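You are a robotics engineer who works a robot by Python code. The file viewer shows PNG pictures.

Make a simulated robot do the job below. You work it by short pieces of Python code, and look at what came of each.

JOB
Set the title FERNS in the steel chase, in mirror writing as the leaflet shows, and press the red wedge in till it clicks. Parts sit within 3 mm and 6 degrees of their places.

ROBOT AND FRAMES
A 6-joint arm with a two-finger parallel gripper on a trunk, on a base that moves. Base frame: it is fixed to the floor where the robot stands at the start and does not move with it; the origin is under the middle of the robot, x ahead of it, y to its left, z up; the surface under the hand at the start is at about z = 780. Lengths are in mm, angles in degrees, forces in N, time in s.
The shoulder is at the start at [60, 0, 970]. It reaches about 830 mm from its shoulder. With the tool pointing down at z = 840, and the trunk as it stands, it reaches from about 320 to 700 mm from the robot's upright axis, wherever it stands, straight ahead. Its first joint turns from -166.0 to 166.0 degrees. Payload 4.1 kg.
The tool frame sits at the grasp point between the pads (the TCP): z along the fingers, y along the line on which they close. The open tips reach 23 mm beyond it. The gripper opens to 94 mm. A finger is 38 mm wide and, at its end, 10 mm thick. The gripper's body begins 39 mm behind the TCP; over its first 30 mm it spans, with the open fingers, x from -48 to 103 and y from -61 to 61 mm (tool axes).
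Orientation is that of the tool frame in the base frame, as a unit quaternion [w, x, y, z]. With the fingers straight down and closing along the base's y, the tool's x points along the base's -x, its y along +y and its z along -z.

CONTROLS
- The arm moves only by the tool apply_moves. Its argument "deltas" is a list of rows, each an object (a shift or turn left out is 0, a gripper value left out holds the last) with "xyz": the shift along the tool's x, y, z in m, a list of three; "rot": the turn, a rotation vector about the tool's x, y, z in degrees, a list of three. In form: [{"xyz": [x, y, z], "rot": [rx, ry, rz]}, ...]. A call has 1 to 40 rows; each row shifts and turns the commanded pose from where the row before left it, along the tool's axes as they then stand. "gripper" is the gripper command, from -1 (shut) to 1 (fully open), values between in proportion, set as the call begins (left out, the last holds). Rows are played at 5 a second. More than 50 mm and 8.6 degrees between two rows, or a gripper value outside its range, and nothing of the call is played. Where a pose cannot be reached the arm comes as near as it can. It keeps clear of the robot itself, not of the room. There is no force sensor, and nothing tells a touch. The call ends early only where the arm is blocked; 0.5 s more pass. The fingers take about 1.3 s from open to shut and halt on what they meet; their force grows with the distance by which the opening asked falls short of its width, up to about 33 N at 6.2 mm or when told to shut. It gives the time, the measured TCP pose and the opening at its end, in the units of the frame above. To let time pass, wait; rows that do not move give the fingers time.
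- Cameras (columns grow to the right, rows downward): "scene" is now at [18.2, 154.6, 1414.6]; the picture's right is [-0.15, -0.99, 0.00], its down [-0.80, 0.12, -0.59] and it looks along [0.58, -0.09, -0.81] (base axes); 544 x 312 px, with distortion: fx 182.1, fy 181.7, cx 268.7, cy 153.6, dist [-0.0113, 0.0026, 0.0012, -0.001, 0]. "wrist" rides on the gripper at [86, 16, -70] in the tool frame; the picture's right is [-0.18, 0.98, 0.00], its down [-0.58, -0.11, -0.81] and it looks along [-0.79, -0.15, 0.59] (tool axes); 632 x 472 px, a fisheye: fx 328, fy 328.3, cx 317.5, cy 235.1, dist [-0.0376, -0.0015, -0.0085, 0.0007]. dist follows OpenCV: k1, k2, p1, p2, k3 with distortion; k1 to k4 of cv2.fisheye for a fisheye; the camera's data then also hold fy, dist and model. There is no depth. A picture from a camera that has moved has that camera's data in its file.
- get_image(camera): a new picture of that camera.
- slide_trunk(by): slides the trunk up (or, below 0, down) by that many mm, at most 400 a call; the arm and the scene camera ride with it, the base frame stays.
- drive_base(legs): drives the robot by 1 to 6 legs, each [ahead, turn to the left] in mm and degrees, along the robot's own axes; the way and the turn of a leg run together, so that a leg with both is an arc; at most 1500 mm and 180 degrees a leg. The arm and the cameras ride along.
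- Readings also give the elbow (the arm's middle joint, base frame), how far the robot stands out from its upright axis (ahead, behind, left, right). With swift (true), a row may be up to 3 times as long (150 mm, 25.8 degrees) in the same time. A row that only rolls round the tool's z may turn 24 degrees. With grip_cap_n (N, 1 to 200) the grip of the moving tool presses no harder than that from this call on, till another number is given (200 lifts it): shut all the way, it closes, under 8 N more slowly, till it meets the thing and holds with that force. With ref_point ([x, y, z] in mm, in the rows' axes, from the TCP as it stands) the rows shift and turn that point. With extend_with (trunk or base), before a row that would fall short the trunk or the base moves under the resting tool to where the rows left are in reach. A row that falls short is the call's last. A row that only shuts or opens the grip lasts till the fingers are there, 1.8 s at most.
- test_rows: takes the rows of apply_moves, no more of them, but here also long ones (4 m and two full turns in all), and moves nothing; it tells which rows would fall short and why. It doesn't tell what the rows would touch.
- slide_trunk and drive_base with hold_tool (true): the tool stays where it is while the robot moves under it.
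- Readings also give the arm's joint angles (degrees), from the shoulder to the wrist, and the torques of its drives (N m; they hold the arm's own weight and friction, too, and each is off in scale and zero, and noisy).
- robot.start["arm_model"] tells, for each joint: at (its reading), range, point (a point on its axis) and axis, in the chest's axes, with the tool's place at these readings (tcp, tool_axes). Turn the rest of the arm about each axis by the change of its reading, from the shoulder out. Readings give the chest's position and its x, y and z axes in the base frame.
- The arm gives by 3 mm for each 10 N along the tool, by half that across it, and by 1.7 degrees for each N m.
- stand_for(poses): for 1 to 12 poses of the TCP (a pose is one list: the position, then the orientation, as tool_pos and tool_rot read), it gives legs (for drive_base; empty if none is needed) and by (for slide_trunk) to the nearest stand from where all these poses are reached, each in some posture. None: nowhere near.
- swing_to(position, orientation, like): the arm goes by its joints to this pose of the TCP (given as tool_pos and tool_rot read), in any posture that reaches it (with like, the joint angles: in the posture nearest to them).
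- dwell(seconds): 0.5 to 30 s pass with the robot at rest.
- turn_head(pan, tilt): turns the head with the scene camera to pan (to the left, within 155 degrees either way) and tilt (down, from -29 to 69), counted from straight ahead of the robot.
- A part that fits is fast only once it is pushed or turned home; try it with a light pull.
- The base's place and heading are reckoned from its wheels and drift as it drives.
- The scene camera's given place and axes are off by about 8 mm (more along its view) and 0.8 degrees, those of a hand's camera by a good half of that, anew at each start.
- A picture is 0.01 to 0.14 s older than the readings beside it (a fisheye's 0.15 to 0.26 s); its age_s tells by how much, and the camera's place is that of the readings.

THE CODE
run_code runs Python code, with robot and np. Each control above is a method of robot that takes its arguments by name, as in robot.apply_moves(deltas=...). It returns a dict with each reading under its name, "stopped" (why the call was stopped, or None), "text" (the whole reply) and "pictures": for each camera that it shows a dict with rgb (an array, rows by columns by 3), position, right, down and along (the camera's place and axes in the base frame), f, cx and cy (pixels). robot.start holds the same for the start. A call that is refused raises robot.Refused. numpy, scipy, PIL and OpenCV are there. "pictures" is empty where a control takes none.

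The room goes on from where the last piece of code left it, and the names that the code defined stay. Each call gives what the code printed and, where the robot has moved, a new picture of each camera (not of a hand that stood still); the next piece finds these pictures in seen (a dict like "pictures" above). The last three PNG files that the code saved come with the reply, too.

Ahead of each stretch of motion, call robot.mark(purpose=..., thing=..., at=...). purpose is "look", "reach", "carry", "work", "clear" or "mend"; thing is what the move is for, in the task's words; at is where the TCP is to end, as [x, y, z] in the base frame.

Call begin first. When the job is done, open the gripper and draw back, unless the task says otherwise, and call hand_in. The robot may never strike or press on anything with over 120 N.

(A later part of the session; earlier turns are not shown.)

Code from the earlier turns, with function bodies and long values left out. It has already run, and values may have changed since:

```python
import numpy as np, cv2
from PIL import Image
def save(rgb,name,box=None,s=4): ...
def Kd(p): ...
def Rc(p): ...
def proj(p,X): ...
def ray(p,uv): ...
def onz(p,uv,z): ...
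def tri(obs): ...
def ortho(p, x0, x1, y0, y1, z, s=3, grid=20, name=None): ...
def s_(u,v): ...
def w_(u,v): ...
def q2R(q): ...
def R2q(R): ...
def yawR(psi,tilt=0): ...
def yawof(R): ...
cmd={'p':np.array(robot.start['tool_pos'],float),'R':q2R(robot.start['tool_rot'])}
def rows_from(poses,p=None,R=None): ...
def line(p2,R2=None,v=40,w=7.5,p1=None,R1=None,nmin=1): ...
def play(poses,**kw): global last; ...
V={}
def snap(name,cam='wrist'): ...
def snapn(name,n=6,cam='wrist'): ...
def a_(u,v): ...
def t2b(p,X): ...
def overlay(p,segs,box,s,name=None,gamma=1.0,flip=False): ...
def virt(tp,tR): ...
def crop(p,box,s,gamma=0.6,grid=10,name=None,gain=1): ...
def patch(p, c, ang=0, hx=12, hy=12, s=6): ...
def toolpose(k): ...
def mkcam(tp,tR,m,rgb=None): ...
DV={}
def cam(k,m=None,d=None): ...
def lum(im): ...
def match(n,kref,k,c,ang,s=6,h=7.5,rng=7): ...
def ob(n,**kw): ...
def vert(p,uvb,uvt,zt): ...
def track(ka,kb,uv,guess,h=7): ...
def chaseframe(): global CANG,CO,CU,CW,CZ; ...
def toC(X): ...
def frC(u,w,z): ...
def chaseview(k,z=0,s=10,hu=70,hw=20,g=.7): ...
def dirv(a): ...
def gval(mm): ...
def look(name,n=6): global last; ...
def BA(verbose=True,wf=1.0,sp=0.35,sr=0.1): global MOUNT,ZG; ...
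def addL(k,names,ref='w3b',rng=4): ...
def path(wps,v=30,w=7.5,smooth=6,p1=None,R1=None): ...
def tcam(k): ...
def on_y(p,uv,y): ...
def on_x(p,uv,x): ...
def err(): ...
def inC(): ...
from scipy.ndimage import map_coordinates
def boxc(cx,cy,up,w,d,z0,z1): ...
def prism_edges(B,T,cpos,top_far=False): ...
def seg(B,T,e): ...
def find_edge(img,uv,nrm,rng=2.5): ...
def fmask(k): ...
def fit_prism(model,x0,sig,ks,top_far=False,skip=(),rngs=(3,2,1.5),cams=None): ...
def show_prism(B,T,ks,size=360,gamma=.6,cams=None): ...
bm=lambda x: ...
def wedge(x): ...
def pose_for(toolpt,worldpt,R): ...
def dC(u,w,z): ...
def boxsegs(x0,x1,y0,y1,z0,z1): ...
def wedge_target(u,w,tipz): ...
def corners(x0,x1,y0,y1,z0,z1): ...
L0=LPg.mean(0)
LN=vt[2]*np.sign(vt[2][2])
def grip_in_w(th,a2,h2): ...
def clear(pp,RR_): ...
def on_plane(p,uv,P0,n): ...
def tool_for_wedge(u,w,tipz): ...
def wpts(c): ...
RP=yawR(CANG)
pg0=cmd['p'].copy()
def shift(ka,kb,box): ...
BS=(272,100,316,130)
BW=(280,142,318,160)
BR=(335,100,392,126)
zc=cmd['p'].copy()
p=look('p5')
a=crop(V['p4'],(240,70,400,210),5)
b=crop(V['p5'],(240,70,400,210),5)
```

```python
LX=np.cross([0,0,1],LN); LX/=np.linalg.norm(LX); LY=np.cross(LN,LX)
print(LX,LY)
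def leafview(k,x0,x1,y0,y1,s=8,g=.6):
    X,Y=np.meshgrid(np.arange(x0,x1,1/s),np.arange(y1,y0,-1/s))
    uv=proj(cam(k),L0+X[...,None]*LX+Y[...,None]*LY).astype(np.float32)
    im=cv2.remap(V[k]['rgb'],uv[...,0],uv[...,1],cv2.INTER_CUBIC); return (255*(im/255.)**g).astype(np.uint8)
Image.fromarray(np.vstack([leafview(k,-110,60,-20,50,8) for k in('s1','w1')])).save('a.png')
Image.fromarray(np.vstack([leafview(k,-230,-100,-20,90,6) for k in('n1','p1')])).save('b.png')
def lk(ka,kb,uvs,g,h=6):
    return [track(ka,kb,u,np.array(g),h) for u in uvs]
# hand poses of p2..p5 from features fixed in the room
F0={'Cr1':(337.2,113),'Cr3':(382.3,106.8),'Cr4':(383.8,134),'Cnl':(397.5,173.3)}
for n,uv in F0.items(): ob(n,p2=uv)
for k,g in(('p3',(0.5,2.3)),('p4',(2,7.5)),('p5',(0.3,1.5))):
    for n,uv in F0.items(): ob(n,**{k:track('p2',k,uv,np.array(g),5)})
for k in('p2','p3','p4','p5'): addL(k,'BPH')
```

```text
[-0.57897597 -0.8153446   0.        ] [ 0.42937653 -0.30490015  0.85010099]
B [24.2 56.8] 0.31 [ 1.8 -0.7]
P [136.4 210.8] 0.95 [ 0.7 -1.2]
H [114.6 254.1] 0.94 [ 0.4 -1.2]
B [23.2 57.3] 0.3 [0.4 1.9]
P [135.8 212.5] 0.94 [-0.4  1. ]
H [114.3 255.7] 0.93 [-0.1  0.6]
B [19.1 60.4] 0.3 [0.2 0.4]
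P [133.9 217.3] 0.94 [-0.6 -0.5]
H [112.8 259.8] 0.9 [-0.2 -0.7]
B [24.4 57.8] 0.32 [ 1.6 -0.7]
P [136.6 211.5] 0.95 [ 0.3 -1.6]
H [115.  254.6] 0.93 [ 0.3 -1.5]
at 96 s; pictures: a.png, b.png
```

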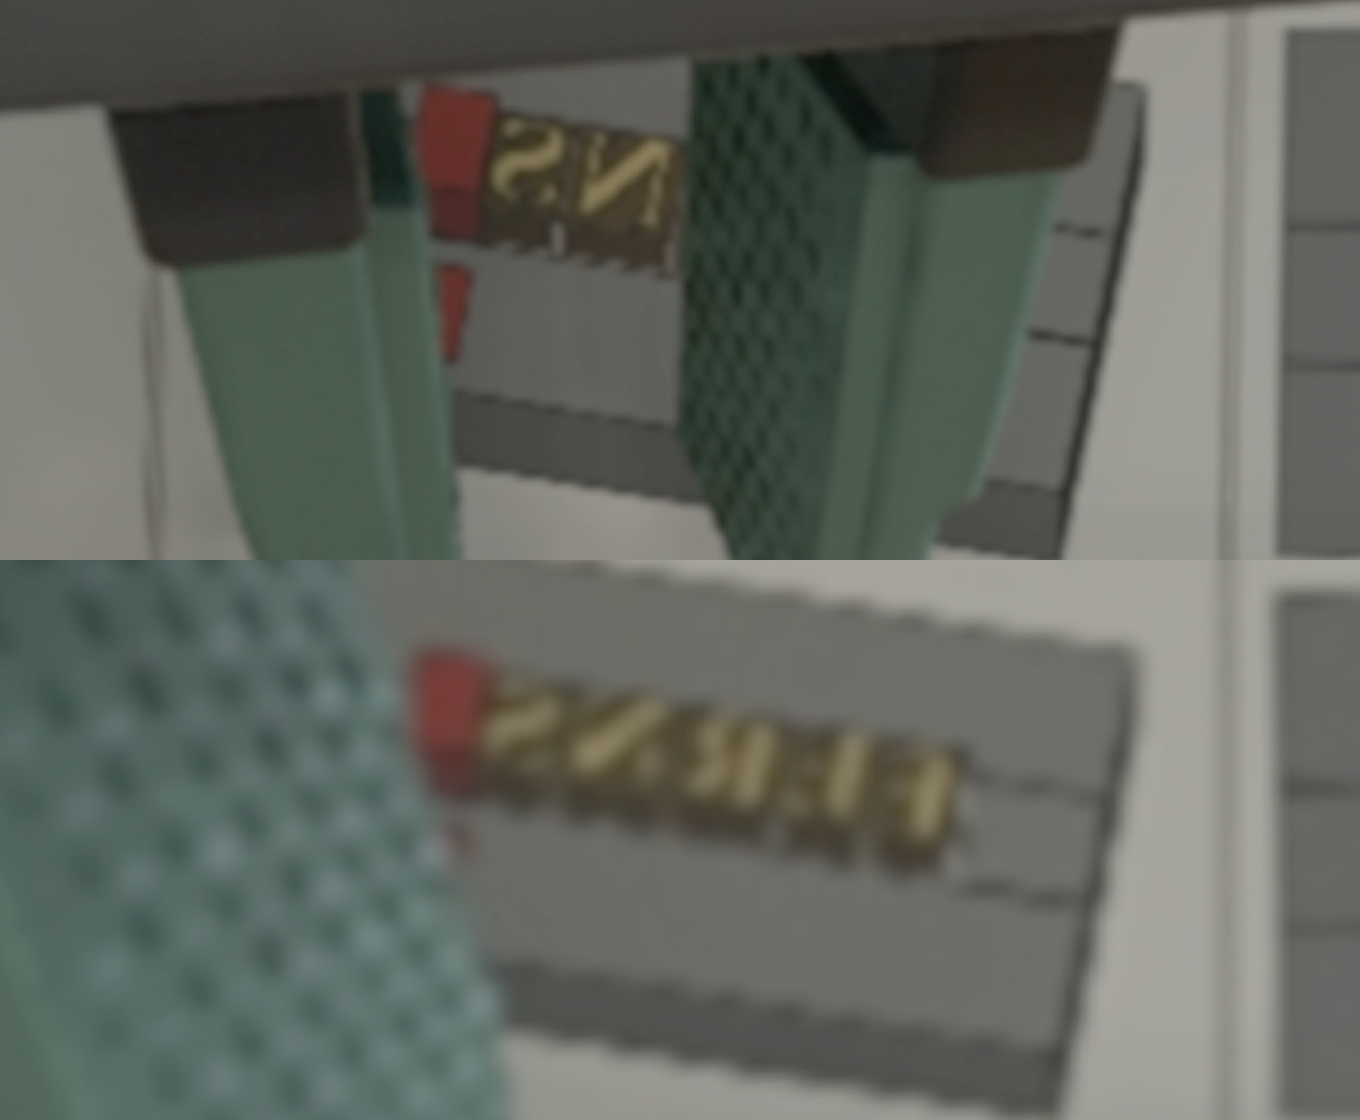

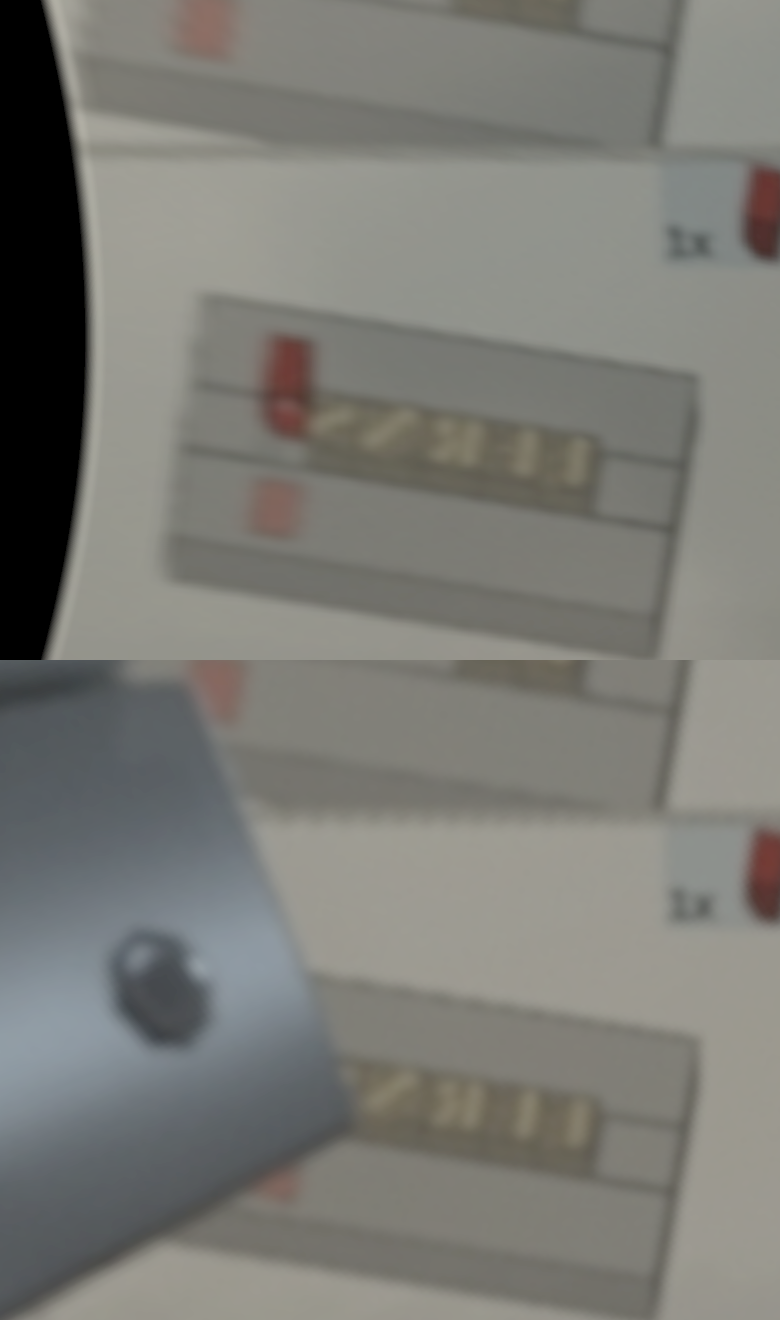

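```python
# add the type's corners as fixed points too
F1={'UUa':(260.7,107.5),'UUb':(312.5,97.5)}
BA(False); chaseframe()
for k,a,b in[('p2',(272.5,154.3),(322.7,144.8)),('p3',(272.5,154.5),(322.7,145.2)),('p4',(271.5,160.3),(322.5,151.2)),('p5',(271.5,160.2),(322.3,151))]:
    c=cam(k); print(k,'tcp',np.round(toC(c['tp']),2),np.round(DV[k],2),'tilt',np.round(c['tR'].apply([0,0,1]),4))
    for u in(30.5,31,31.5): print('   u',u,np.round(toC(on_plane(c,[a,b],frC(u,0,0),CU))[:,1:],2).tolist())
    print('   in tool, x=20.6',np.round(on_x(tcam(k),(np.array(a)+b)/2,20.6),2))
```

```text
mount [-1.57  1.38  1.28 -0.44 -0.26 -0.09] sd [0.15 0.11 0.29 0.04 0.05 0.06] fing [ -0.79   0.89   0.18 -28.54] z {'C': 806.94, 'L': 808.11, 'T': 784.36, 'U': 804.66} [0.3  0.3  0.81 0.75]
chase [473.03   0.07 806.93] ang 48.88
p2 tcp [52.62 -0.24 30.57] [ 0.3  -0.13  0.25 -0.04 -0.08  0.02] tilt [ 0.0015  0.0008 -1.    ]
   u 30.5 [[7.13, 19.49], [-8.77, 18.77]]
   u 31 [[7.33, 18.85], [-8.69, 18.12]]
   u 31.5 [[7.53, 18.21], [-8.62, 17.48]]
   in tool, x=20.6 [20.6   0.27 13.28]
p3 tcp [52.66  0.15 29.35] [-0.6  -0.22 -0.31  0.03  0.01  0.04] tilt [ 0.0009 -0.0011 -1.    ]
   u 30.5 [[7.52, 18.45], [-8.35, 17.8]]
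   u 31 [[7.73, 17.81], [-8.28, 17.16]]
   u 31.5 [[7.93, 17.18], [-8.2, 16.51]]
   in tool, x=20.6 [20.6   0.27 13.12]
p4 tcp [52.64  0.24 26.14] [-0.02  0.21  0.13  0.    0.    0.04] tilt [-0.0013 -0.0049 -1.    ]
   u 30.5 [[7.74, 18.09], [-8.07, 17.51]]
   u 31 [[7.95, 17.47], [-8.0, 16.89]]
   u 31.5 [[8.15, 16.85], [-7.92, 16.26]]
   in tool, x=20.6 [20.6   0.19 10.21]
p5 tcp [52.17 -0.31 30.31] [ 0.38  0.19  0.38 -0.04 -0.07 -0.02] tilt [ 0.0022 -0.0005 -1.    ]
   u 30.5 [[7.32, 21.54], [-8.56, 20.95]]
   u 31 [[7.52, 20.92], [-8.49, 20.34]]
   u 31.5 [[7.73, 20.31], [-8.41, 19.72]]
   in tool, x=20.6 [20.6   0.15 10.29]
at 96 s; pictures: none, as the robot has not moved
```

```python
z5=cmd['p'].copy()
robot.mark(purpose='mend',thing='red wedge',at=(z5-[0,0,2.6]).tolist())
r=play([(z5+dC(0,w,d),RP) for w,d in((0,4),(0.2,9),(0.3,10.5),(0.3,9),(0.3,4),(0.3,-0.5),(0.3,-2.6))])
p=look('p6'); print(p['tq'],toC(cam('p6')['tp']))
r=play([(cmd['p'],RP)],gripper=gval(23))
top=z5+dC(-1.0,0.3,15)
r=play(line(top,RP,v=8))
r=play([(cmd['p'],RP)],gripper=-1)
p=look('p7'); print(p['tq'],toC(cam('p7')['tp']))
a=crop(V['p6'],(240,60,400,200),5);b=crop(V['p7'],(240,60,400,200),5); Image.fromarray(np.hstack([a,b])).save('a.png')
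```

```text
t 97.8 stopped None pos [507.8, 40.7, 834.8] err [1.3 0.2 0.3] yaw 48.9 rot err [0.1  0.05 0.04] open 15.7
rest [507.8, 40.7, 834.8] err [1.3 0.2 0.3] open 15.7
[0.43, -14.56, -0.08, -6.54, -0.05, 0.04, -0.06] [52.75995595 -0.18164784 27.81540303]
t 99.0 stopped None pos [507.8, 40.7, 834.7] err [1.3 0.2 0.2] yaw 48.8 rot err [ 0.1   0.05 -0.11] open 22.7
t 100.0 stopped None pos [505.8, 37.8, 850.8] err [-0.1 -2.  -1.3] yaw 48.8 rot err [ 0.1   0.05 -0.11] open 22.7
t 101.0 stopped None pos [505.9, 37.9, 850.8] err [ 0.  -1.9 -1.3] yaw 48.8 rot err [ 0.1   0.05 -0.11] open 0.0
rest [505.9, 37.9, 850.7] err [ 0.  -1.9 -1.4] open 0.0
[-0.04, -14.73, -0.09, -6.79, 0.03, -0.03, -0.03] [50.98568697 -0.2010163  43.88727938]
at 102 s; pictures: scene, wrist, a.png
```

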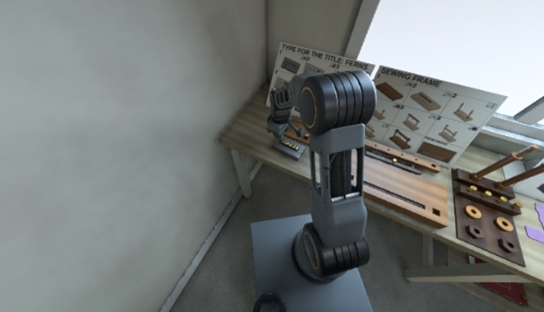

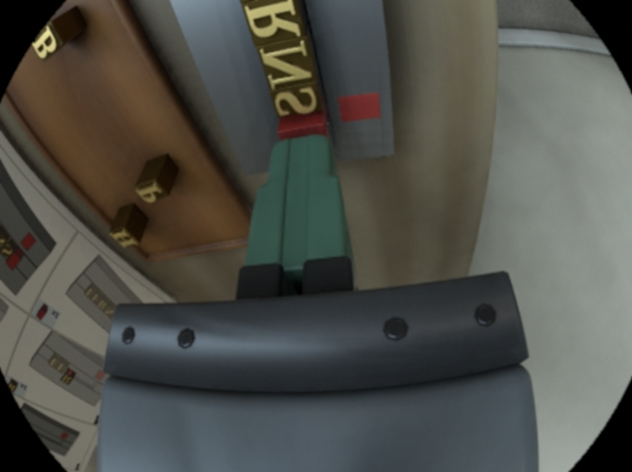

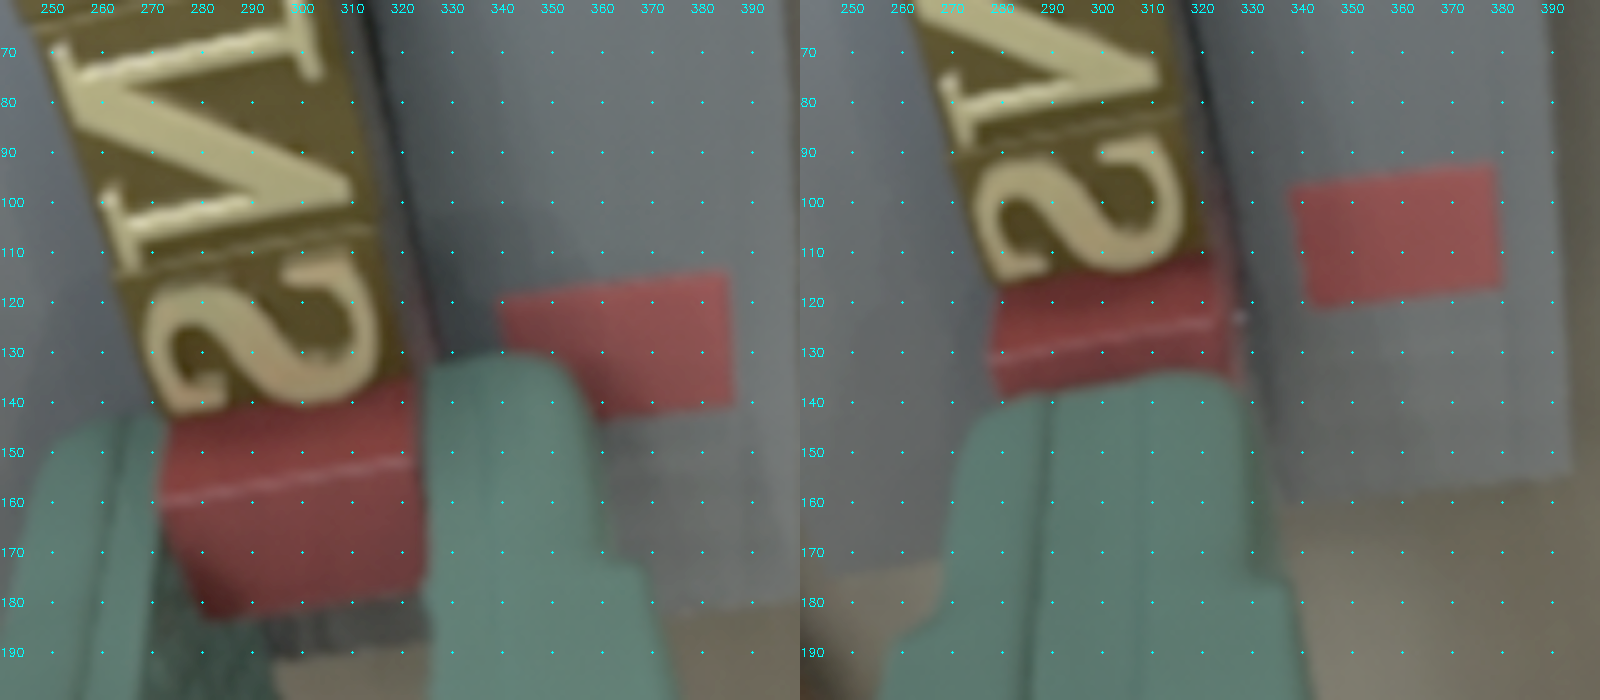

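```python
z7=cmd['p'].copy()
robot.mark(purpose='work',thing='red wedge',at=(z7-[0,0,6.5]).tolist())
r=play([(z7-[0,0,d],RP) for d in(2.5,5,8,11,14,17,20,22.5)])
p=look('p8'); print(p['tq'],toC(cam('p8')['tp']))
a=crop(V['p7'],(240,60,400,200),5);b=crop(V['p8'],(240,60,400,200),5); Image.fromarray(np.hstack([a,b])).save('a.png')
```

```text
t 103.4 stopped None pos [506.5, 38.1, 845.3] err [ 0.6 -1.7 15.7] yaw 48.7 rot err [-0.42 -0.19 -0.22] open 0.0
rest [506.6, 38.1, 845.3] err [ 0.7 -1.7 15.7] open 0.0
[0.33, 1.94, 0.06, 2.62, 0.23, -0.86, -0.02] [51.31534095  0.43584062 37.90875051]
at 104 s; pictures: scene, wrist, a.png
```

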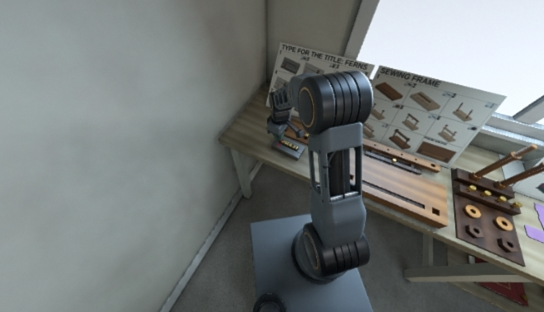

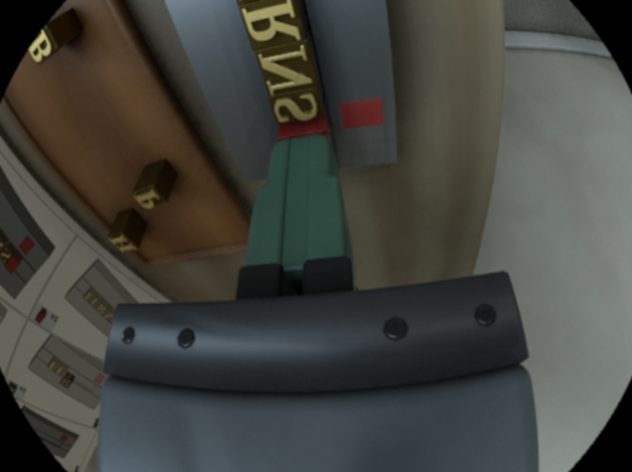

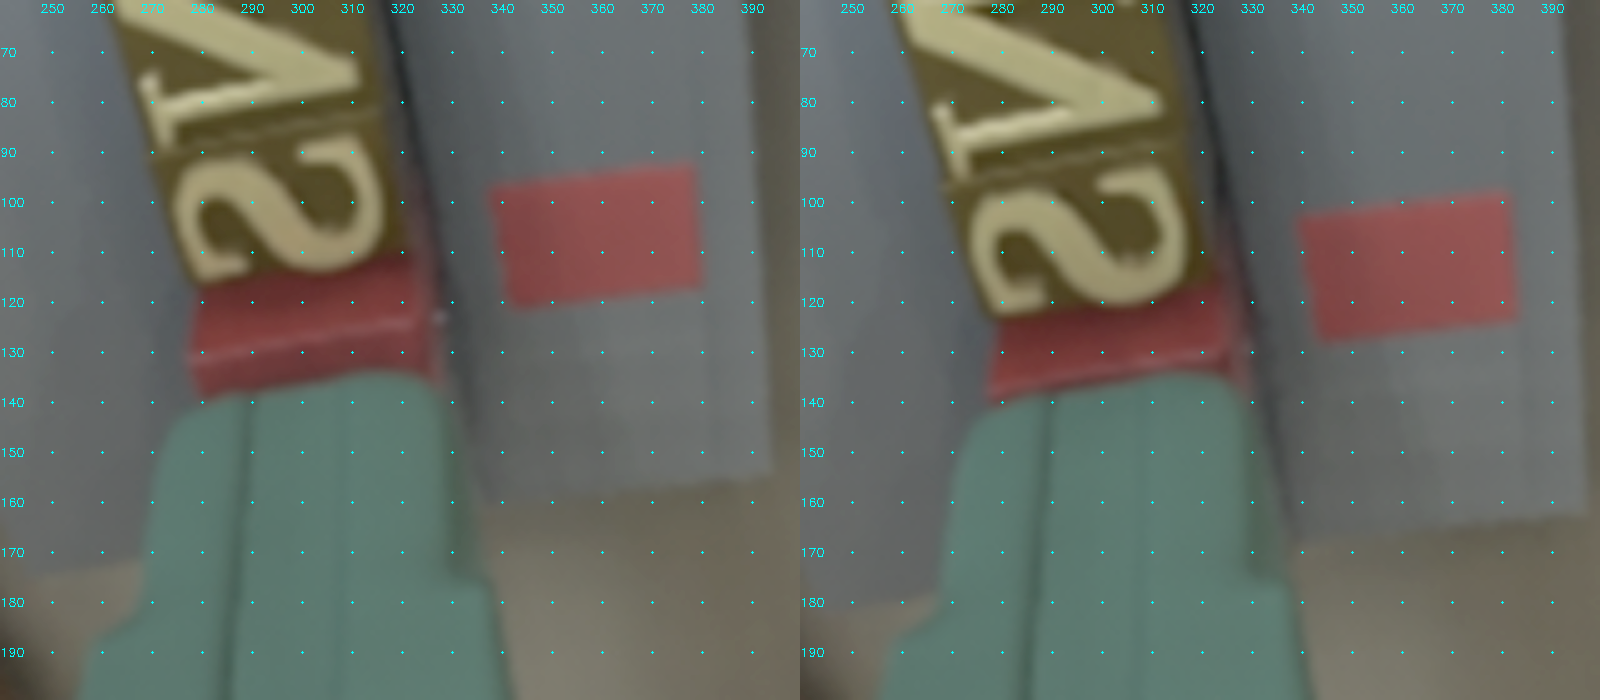

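```python
ob('Cr1',p7=(337.2,96.8),p8=(339,102.7));ob('Cr3',p7=(378.7,91.5),p8=(381.6,97));ob('Cr4',p7=(380.5,117),p8=(383.6,123.5));ob('Cr2',p7=(341.2,122),p8=(343.2,128.5));ob('Cnl',p7=(394,154.3),p8=(397.2,161.8))
for k in('p7','p8'): addL(k,'BPH')
BA(False); chaseframe()
def ridge(k,a,b):
    im=lum(V[k]['rgb']); out=[]
    for t in np.linspace(.15,.85,15):
        uv=np.array(a)*(1-t)+np.array(b)*t; ts=np.arange(-3,3.01,.1); pr=map_coordinates(cv2.GaussianBlur(im,(0,0),.7),[uv[1]+ts,uv[0]+0*ts],order=3); out.append([uv[0],uv[1]+ts[pr.argmax()]])
    return np.median(np.array(out)-np.array([np.array(a)*(1-t)+np.array(b)*t for t in np.linspace(.15,.85,15)]),0)+(np.array(a)+b)/2
for k,a,b,sa,sb in[('p1',(278.3,121),(323.7,113),(270.3,82),(315.3,73.5)),('p2',(272.5,154.3),(322.7,144.8),(260.7,107.5),(312.5,97.5)),('p3',(272.5,154.5),(322.7,145.2),(260.7,109.5),(313.5,99.5)),('p4',(271.5,160.3),(322.5,151.2),(260.3,115),(313.5,105)),('p6',(271.5,160),(322.3,151),(261,115),(314.5,105)),('p7',(277.5,131.5),(323,123.3),(269,90),(316,81.5)),('p8',(277.5,138),(324,130),(268,96.5),(316.5,87.5))]:
    c=cam(k); m=ridge(k,a,b); s=ridge(k,sa,sb)
    print(k,'tcp',np.round(toC(c['tp']),2),np.round(DV.get(k,np.zeros(6))[:3],2),'wedge z at u=31.5: %.2f'%toC(on_plane(c,[m],frC(31.5,0,0),CU))[0,2],'S edge z at u=18.3: %.2f'%toC(on_plane(c,[s],frC(18.3,0,0),CU))[0,2])
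```

```text
B [43.7 43.3] 0.97 [ 1.8 -1.5]
P [146.6 192.8] 0.95 [ 0.9 -1.4]
H [122.6 238.3] 0.95 [ 0.7 -1.3]
B [38.8 47. ] 0.94 [ 2.  -1.9]
P [144.5 198.8] 0.95 [ 0.4 -2.4]
H [121.1 243.5] 0.95 [ 0.2 -2.2]
mount [-1.59  1.39  1.27 -0.42 -0.24 -0.1 ] sd [0.15 0.11 0.29 0.04 0.05 0.06] fing [ -0.79   0.89   0.19 -28.54] z {'C': 806.85, 'L': 808.01, 'T': 784.25, 'U': 804.56} [0.31 0.31 0.81 0.75]
chase [472.96   0.06 806.84] ang 48.89
p1 tcp [51.9   0.78 49.8 ] [-0.4   0.14 -0.05] wedge z at u=31.5: 17.72 S edge z at u=18.3: 12.84
p2 tcp [52.57 -0.26 30.62] [ 0.18 -0.15  0.22] wedge z at u=31.5: 17.88 S edge z at u=18.3: 10.07
p3 tcp [52.61  0.12 29.4 ] [-0.72 -0.24 -0.34] wedge z at u=31.5: 16.93 S edge z at u=18.3: 10.25
p4 tcp [52.6   0.21 26.18] [-0.15  0.2   0.08] wedge z at u=31.5: 16.53 S edge z at u=18.3: 10.26
p6 tcp [52.81 -0.12 27.9 ] [0. 0. 0.] wedge z at u=31.5: 18.42 S edge z at u=18.3: 12.32
p7 tcp [51.25  0.47 44.28] [ 0.6  -0.23  0.31] wedge z at u=31.5: 17.19 S edge z at u=18.3: 12.34
p8 tcp [51.78  0.59 39.02] [0.35 0.25 1.03] wedge z at u=31.5: 16.34 S edge z at u=18.3: 12.55
at 104 s; pictures: none, as the robot has not moved
```

```python
robot.mark(purpose='work',thing='red wedge',at=z7.tolist())
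r=play([(z7-[0,0,d],RP) for d in(18,11,4.5,0)])
r=play([(cmd['p'],RP)],gripper=gval(24))
p=look('p9'); print(p['tq'],toC(cam('p9')['tp']))
a=crop(V['p7'],(240,60,400,200),5);b=crop(V['p9'],(240,60,400,200),5); Image.fromarray(np.hstack([a,b])).save('a.png')
```

```text
t 105.2 stopped None pos [506.4, 38.2, 851.5] err [ 0.5 -1.6 -0.6] yaw 49.0 rot err [0.1  0.05 0.14] open 0.0
t 105.9 stopped None pos [506.4, 38.2, 851.8] err [ 0.5 -1.6 -0.3] yaw 49.0 rot err [0.1  0.05 0.14] open 24.3
rest [506.4, 38.2, 851.7] err [ 0.5 -1.6 -0.4] open 24.3
[0.03, -14.29, -0.14, -6.82, 0.03, -0.07, -0.02] [50.48621612  0.1868896  45.02923523]
at 106 s; pictures: scene, wrist, a.png
```

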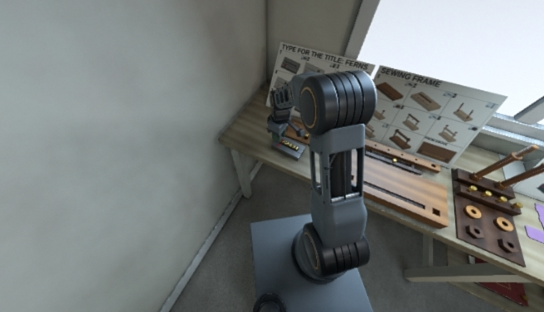

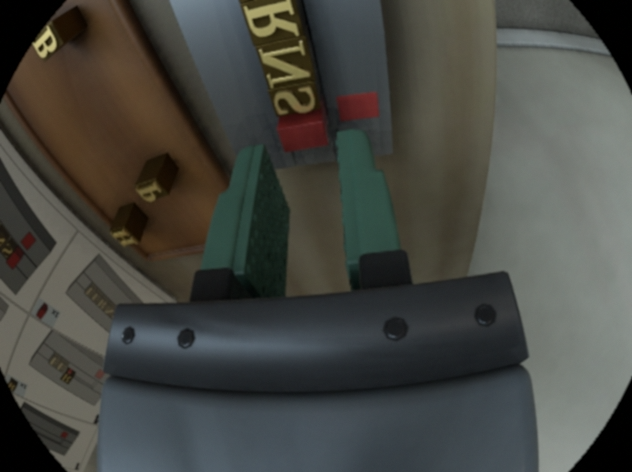

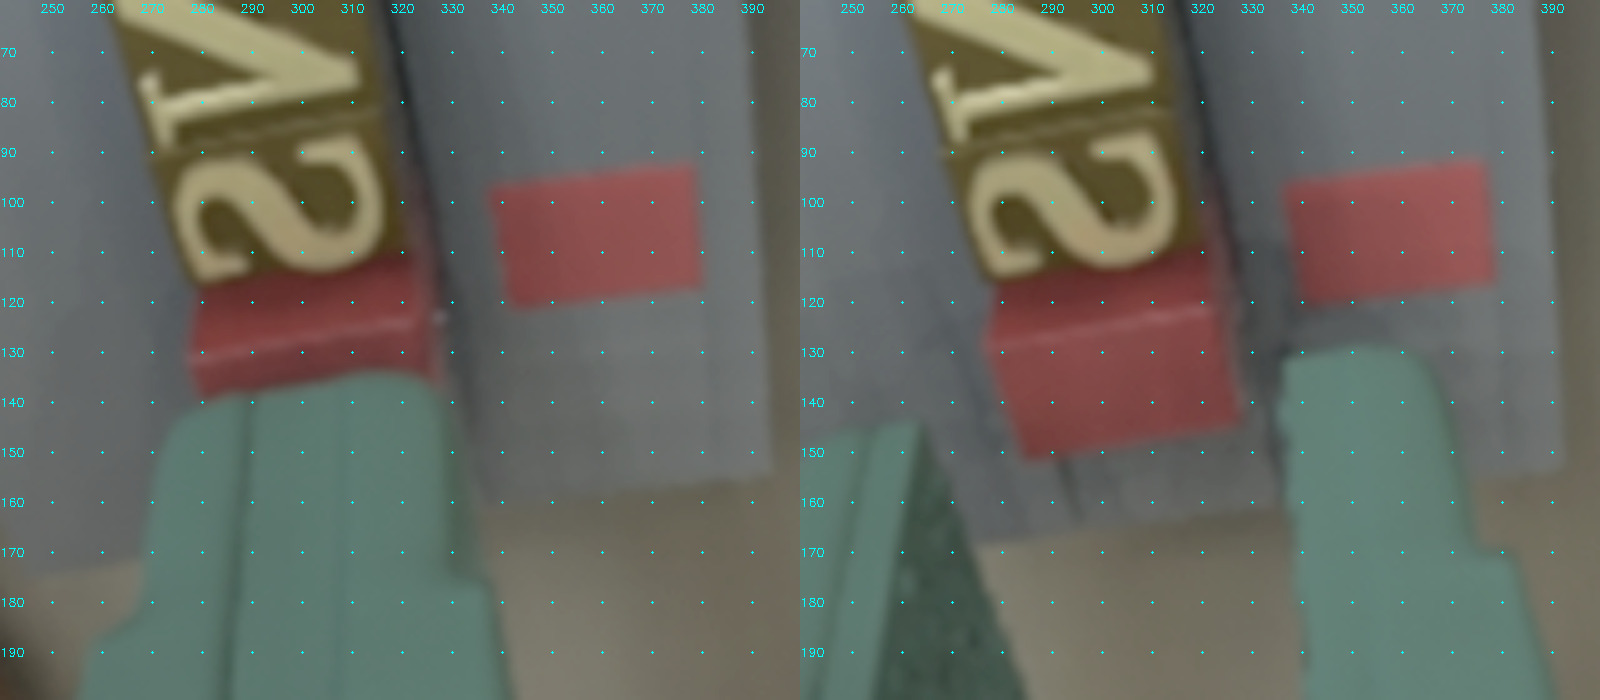

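```python
ob('Cr1',p9=(335.8,96.3));ob('Cr3',p9=(377.2,91));ob('Cr4',p9=(379,116.3));ob('Cr2',p9=(339.7,121.4));ob('Cnl',p9=(392.7,153.3))
addL('p9','BPH'); BA(False); chaseframe(); c=cam('p9')
m=ridge('p9',(276.3,129.3),(321.7,121)); print('wedge z',toC(on_plane(c,[m],frC(31.5,0,0),CU)),'tcp',toC(c['tp']),'err',c['tp']-cmd['p'])
print(np.round(toC(onz(c,[(276.3,129.3),(321.7,121),(327.7,144.7),(284.3,152)],CZ+16.3)),1))
t=toC(c['tp']); tg=cmd['p']+dC(52.3-t[0]-0.5,0.1-t[1],30.0-t[2])
robot.mark(purpose='reach',thing='red wedge',at=tg.tolist())
r=play(line(tg,RP,v=8))
r=play([(cmd['p'],RP)],gripper=-1,grip_cap_n=25)
p=look('q1'); print(p['tq'],toC(cam('q1')['tp']))
q0=cmd['p'].copy()
robot.mark(purpose='work',thing='red wedge',at=(q0+[0,0,2.8]).tolist())
r=play([(q0+[0,0,d],RP) for d in(1.0,2.0,2.8)])
p=look('q2'); print(p['tq'],toC(cam('q2')['tp']))
a=crop(V['q1'],(240,70,400,210),5);b=crop(V['q2'],(240,70,400,210),5); Image.fromarray(np.hstack([a,b])).save('a.png')
print('S',track('q1','q2',(292,122),np.array([0,0]),9)-[292,122],'mark',track('q1','q2',(382,108),np.array([0,0]),7)-[382,108])
```

```text
B [44.1 43.1] 0.97 [ 0.1 -0.6]
P [146.4 192.1] 0.95 [-0.7 -0.8]
H [122.3 237.5] 0.94 [-0.6 -0.8]
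mount [-1.61  1.38  1.27 -0.42 -0.24 -0.1 ] sd [0.15 0.11 0.29 0.04 0.05 0.06] fing [ -0.8    0.88   0.17 -28.54] z {'C': 806.84, 'L': 808.0, 'T': 784.23, 'U': 804.54} [0.3  0.3  0.8  0.75]
chase [472.96   0.05 806.83] ang 48.90
wedge z [[31.5         0.06014468 16.75132062]] tcp [50.94621435  0.03907167 45.2321323 ] err [ 0.61982224 -1.34431254 -0.08023191]
[[31.7  8.5 16.3]
 [31.4 -8.1 16.3]
 [42.5 -8.4 16.3]
 [42.7  8.3 16.3]]
t 107.3 stopped None pos [506.5, 38.8, 836.5] err [ 0.  -1.6 -0.4] yaw 49.0 rot err [0.1  0.05 0.14] open 24.3
t 108.1 stopped None pos [506.8, 38.8, 836.7] err [ 0.3 -1.6 -0.2] yaw 49.0 rot err [0.1  0.05 0.14] open 15.8
rest [506.8, 38.8, 836.7] err [ 0.3 -1.6 -0.2] open 15.8
[-0.01, -14.75, -0.1, -6.53, 0.1, -0.04, -0.01] [50.40777074 -0.29881069 29.65602348]
t 109.4 stopped None pos [506.8, 38.7, 836.8] err [ 0.3 -1.7 -2.9] yaw 49.0 rot err [ 0.15 -0.06  0.14] open 15.8
rest [508.1, 39.2, 840.7] err [ 1.6 -1.2  1. ] open 15.8
[-0.07, -14.52, -0.17, -6.63, 0.02, -0.06, -0.04] [52.73480279  0.93957687 33.50960892]
S [ 0.82116699 -6.1198349 ] mark [-1.362854   -5.39609528]
at 110 s; pictures: scene, wrist, a.png
```

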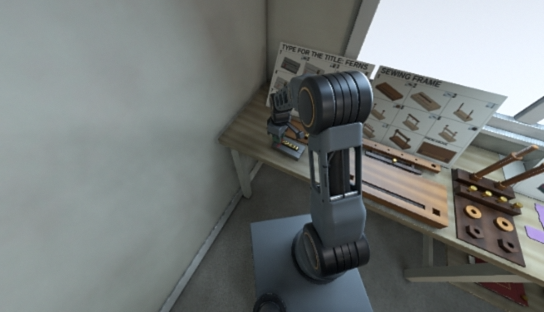

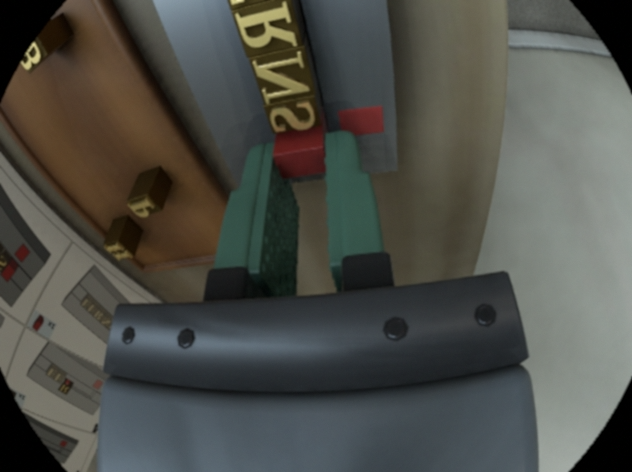

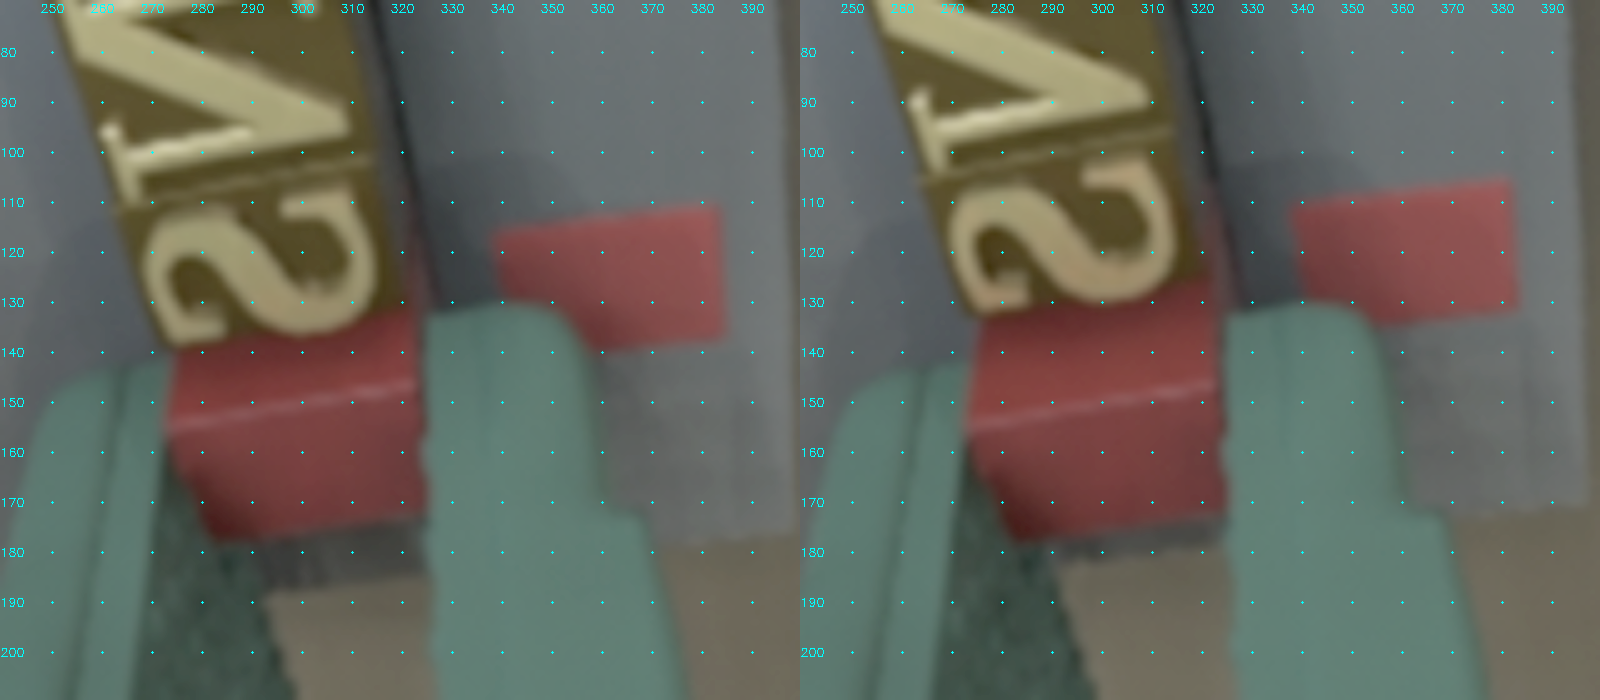

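```python
print(r['text'])
for k in['p1','p2','p3','p4','p5','p6','p7','p8','p9','q1','q2']: print(k,V[k]['tq'],V[k]['j'],np.round(V[k]['tp']-V[k]['cmd'][0],1))
```

```text
clock: 109.4
tool_pos: [506.8, 38.7, 836.8]
tool_rot: [0.001, -0.415, 0.91, 0.001]
opening: 15.8
joint angles: [-5.0, 29.2, 0.0, 105.5, 0.2, 45.3, -44.1]
joint torques: [-0.05, -18.6, -0.18, -8.48, 0.15, 0.08, -0.08]
elbow: [240.5, 15.2, 1225.0]
joints allow a turn about the tool's z of: [210.0, -120.0]
trunk travel left (down, up): [-400.0, 190.0]
robot x, y, heading: [-4.6, 0.1, 0.1]
stands out: [561.0, 260.0, 276.0, 268.0]
chest position: [1.0, -0.1, 968.8]
chest axes: [[1.0, 0.0, -0.0004], [0.0, 1.0, -0.0001], [0.0004, 0.0001, 1.0]]
head pan, tilt: [-8.5, 54.1]
p1 [-0.08, -14.53, 0.06, -6.81, 0.01, -0.03, -0.03] [-4.9, 27.1, 0.0, 104.7, 0.1, 48.1, -44.0] [ 1.8 -0.8  0.7]
p2 [-0.12, -14.94, 0.02, -6.57, 0.03, -0.03, -0.01] [-5.1, 29.2, 0.0, 105.4, 0.1, 45.5, -43.8] [ 1.  -0.2 -0.1]
p3 [0.01, -8.42, -0.05, -3.27, 0.23, -0.67, -0.03] [-5.2, 29.6, 0.0, 105.1, -0.2, 45.4, -43.6] [ 2.  -0.7  8.3]
p4 [0.48, -3.94, -0.28, -0.91, 0.24, -1.11, -0.02] [-5.2, 30.1, 0.0, 105.0, -0.4, 45.1, -43.4] [ 1.4 -0.8 11. ]
p5 [-0.47, -14.14, 0.1, -6.09, 0.19, 0.18, -0.01] [-5.1, 29.1, 0.0, 105.5, 0.0, 45.3, -43.8] [ 0.8 -1.2 -0.1]
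p6 [0.43, -14.56, -0.08, -6.54, -0.05, 0.04, -0.06] [-5.0, 29.5, 0.0, 105.5, 0.1, 45.0, -44.0] [1.3 0.2 0.3]
p7 [-0.04, -14.73, -0.09, -6.79, 0.03, -0.03, -0.03] [-4.9, 27.6, 0.0, 105.1, 0.1, 47.3, -44.0] [ 0.  -1.9 -1.4]
p8 [0.33, 1.94, 0.06, 2.62, 0.23, -0.86, -0.02] [-5.2, 28.6, 0.0, 104.7, -0.6, 46.7, -43.2] [ 0.7 -1.7 15.7]
p9 [0.03, -14.29, -0.14, -6.82, 0.03, -0.07, -0.02] [-4.9, 27.5, 0.0, 105.1, 0.1, 47.4, -44.0] [ 0.5 -1.6 -0.4]
q1 [-0.01, -14.75, -0.1, -6.53, 0.1, -0.04, -0.01] [-5.0, 29.3, 0.0, 105.4, 0.1, 45.3, -44.0] [ 0.3 -1.6 -0.2]
q2 [-0.07, -14.52, -0.17, -6.63, 0.02, -0.06, -0.04] [-5.0, 28.9, 0.0, 105.4, 0.1, 45.7, -44.0] [ 1.6 -1.2  1. ]
at 110 s; pictures: none, as the robot has not moved
```

```python
robot.mark(purpose='mend',thing='red wedge',at=q0.tolist())
r=play([(q0+dC(0,0,d),RP) for d in(6.5,11.5,13.5,12,7.5,3,0,-2.5,-5,-7.5,-9.5)],gripper=-1,grip_cap_n=200)
print(r['joint torques'])
p=look('q3'); print(p['tq'],toC(cam('q3')['tp']))
robot.mark(purpose='work',thing='red wedge',at=q0.tolist())
r=play([(q0+[0,0,d],RP) for d in(-7,-3.5,-1.2)]); print(r['joint torques'])
p=look('q4'); print(p['tq'],toC(cam('q4')['tp']))
Image.fromarray(np.hstack([crop(V[k],(250,80,390,200),4) for k in('q1','q3','q4')])).save('a.png')
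for k in('q3','q4'): print(k,'S',track('q1',k,(292,122),np.array([0,0]),9)-[292,122],'mark',track('q1',k,(383,111),np.array([0,0]),7)-[383,111],'wedge',ridge(k,(273,155.5),(323,146.3))-ridge('q1',(273,155.5),(323,146.3)))
```

```text
t 112.3 stopped None pos [507.5, 39.0, 836.0] err [ 1.  -1.4  8.6] yaw 48.9 rot err [-0.15  0.06  0.04] open 15.8
[-0.14, -5.67, -0.12, -2.58, -0.03, -0.76, 0.0]
rest [507.5, 39.1, 835.9] err [ 1.  -1.3  8.5] open 15.8
[0.19, -6.73, -0.16, -2.27, 0.09, -0.78, -0.02] [52.27034836 -0.03892387 29.62320068]
t 113.6 stopped None pos [507.5, 38.9, 835.9] err [ 1.  -1.5  0.2] yaw 48.9 rot err [0.   0.   0.04] open 15.8
[0.13, -14.25, -0.09, -5.95, 0.13, -0.12, -0.09]
rest [507.4, 38.9, 835.9] err [ 0.9 -1.5  0.2] open 15.8
[-0.11, -13.35, -0.03, -6.15, 0.02, -0.09, -0.06] [51.65241012 -0.09675534 29.21325965]
q3 S [0.22518921 0.05607605] mark [ 0.98190308 -0.31278992] wedge [0.  0.2]
q4 S [0.17974854 0.39167023] mark [0.57052612 0.3323822 ] wedge [0.  0.4]
at 114 s; pictures: scene, wrist, a.png
```

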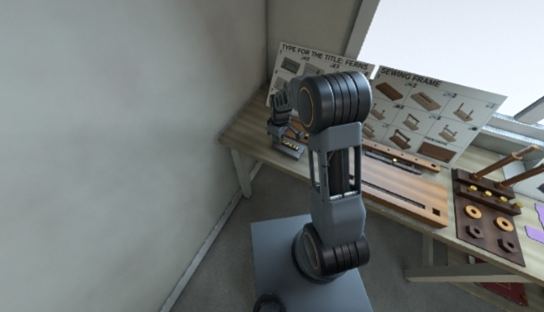

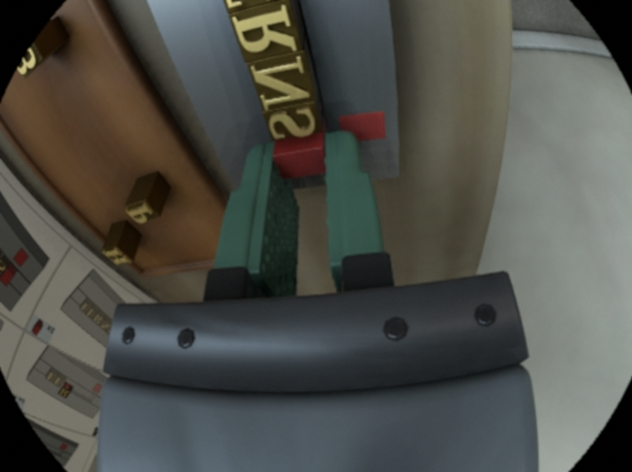

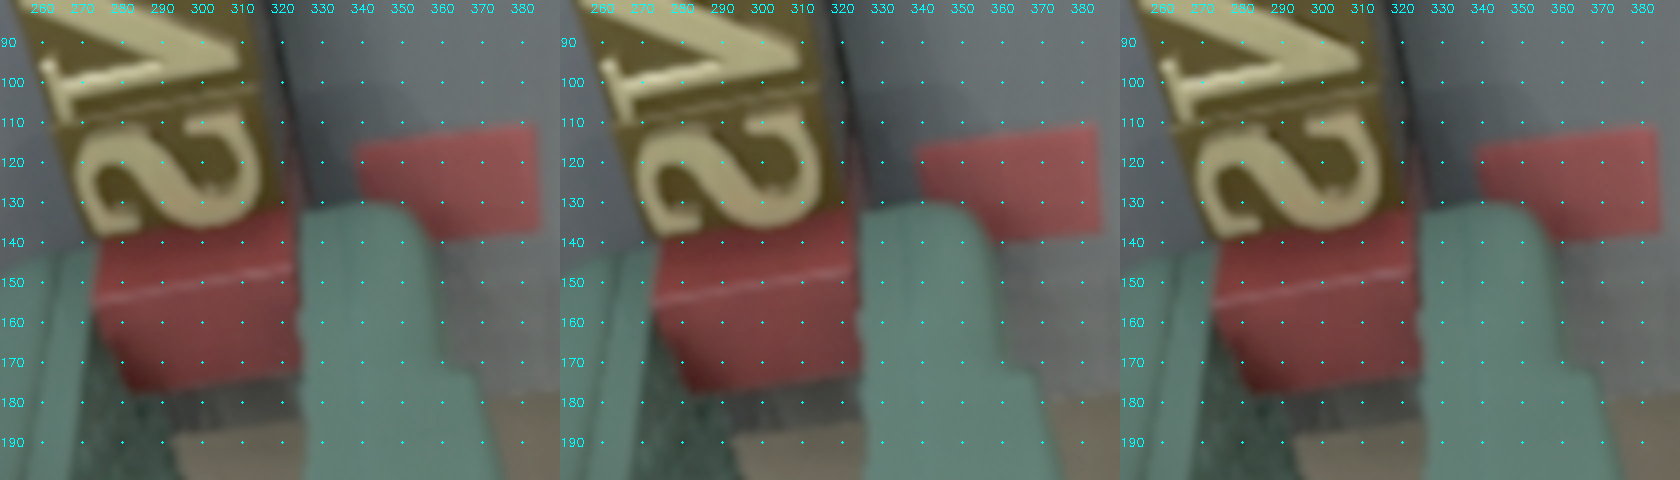

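```python
robot.mark(purpose='work',thing='red wedge',at=(q0+[0,0,1.0]).tolist())
r=play([(q0+[0,0,d],RP) for d in(0,1.0)]); print(r['joint torques'])
p=look('q5'); print(p['tq'],toC(cam('q5')['tp']))
Image.fromarray(np.hstack([crop(V[k],(250,80,390,200),5) for k in('q4','q5')])).save('a.png')
for k in('q5',): print(k,'S',track('q1',k,(292,122),np.array([0,0]),9)-[292,122],'mark',track('q1',k,(383,111),np.array([0,0]),7)-[383,111],'wedge',ridge(k,(273,155.5),(323,146.3))-ridge('q1',(273,155.5),(323,146.3)))
```

```text
t 114.6 stopped None pos [507.4, 38.9, 836.0] err [ 0.9 -1.5 -1.9] yaw 48.9 rot err [0.   0.   0.04] open 15.8
[0.4, -16.02, 0.05, -6.95, 0.13, 0.16, -0.12]
rest [507.4, 38.9, 836.0] err [ 0.9 -1.5 -1.9] open 15.8
[-0.12, -15.83, 0.08, -7.24, 0.07, 0.01, -0.06] [51.61808167 -0.10315258 29.2468505 ]
q5 S [0.29922485 0.53982544] mark [0.59915161 0.48412323] wedge [0.  0.5]
at 115 s; pictures: scene, wrist, a.png
```

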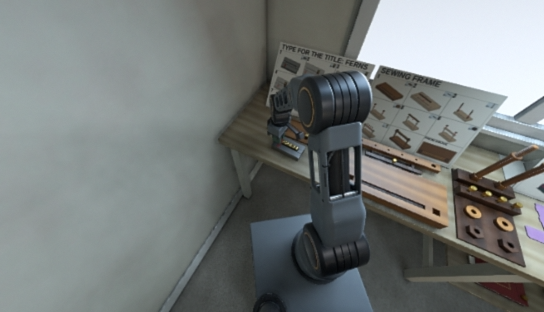

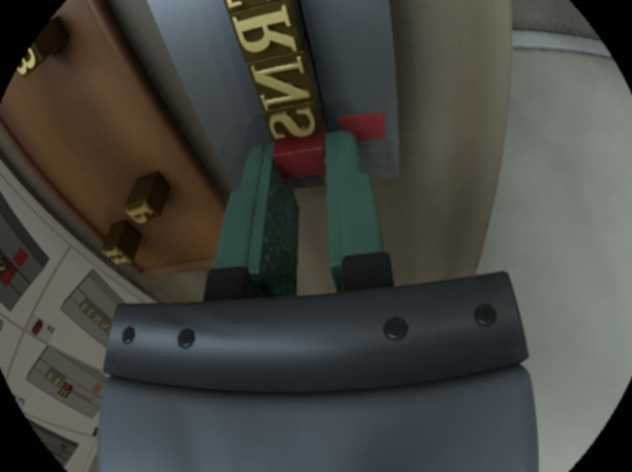

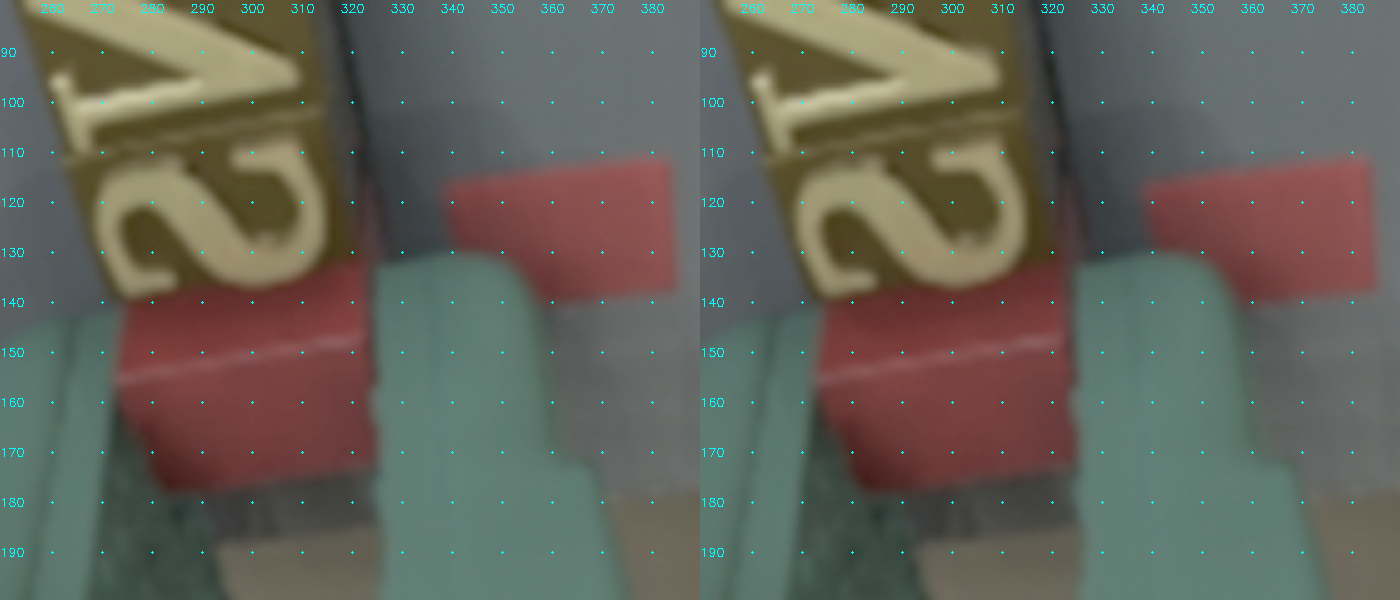

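```python
end=frC(-22,-5,115)
robot.mark(purpose='clear',thing='red wedge',at=end.tolist())
r=play([(q0+[0,0,-0.3],RP)],gripper=gval(30))
r=play(path([(cmd['p']+[0,0,35],RP),(end,RP)],smooth=8),gripper=1)
p=look('z1',10)
crop(p,(200,10,430,230),6,name='a.png')
Image.fromarray(np.vstack([chaseview('z1',z=12.1,hw=25),chaseview('z1',z=0,hw=40)])).save('b.png')
```

```text
t 115.8 stopped None pos [507.6, 39.0, 836.2] err [ 1.1 -1.4 -0.4] yaw 48.9 rot err [0.   0.   0.04] open 29.8
t 117.5 stopped None pos [455.2, -14.9, 922.4] err [ 0.5 -1.7  0.6] yaw 48.8 rot err [ 0.14 -0.31 -0.11] open 93.9
rest [455.8, -14.5, 921.1] err [ 1.1 -1.3 -0.7] open 93.9
at 118 s; pictures: scene, wrist, a.png, b.png
```

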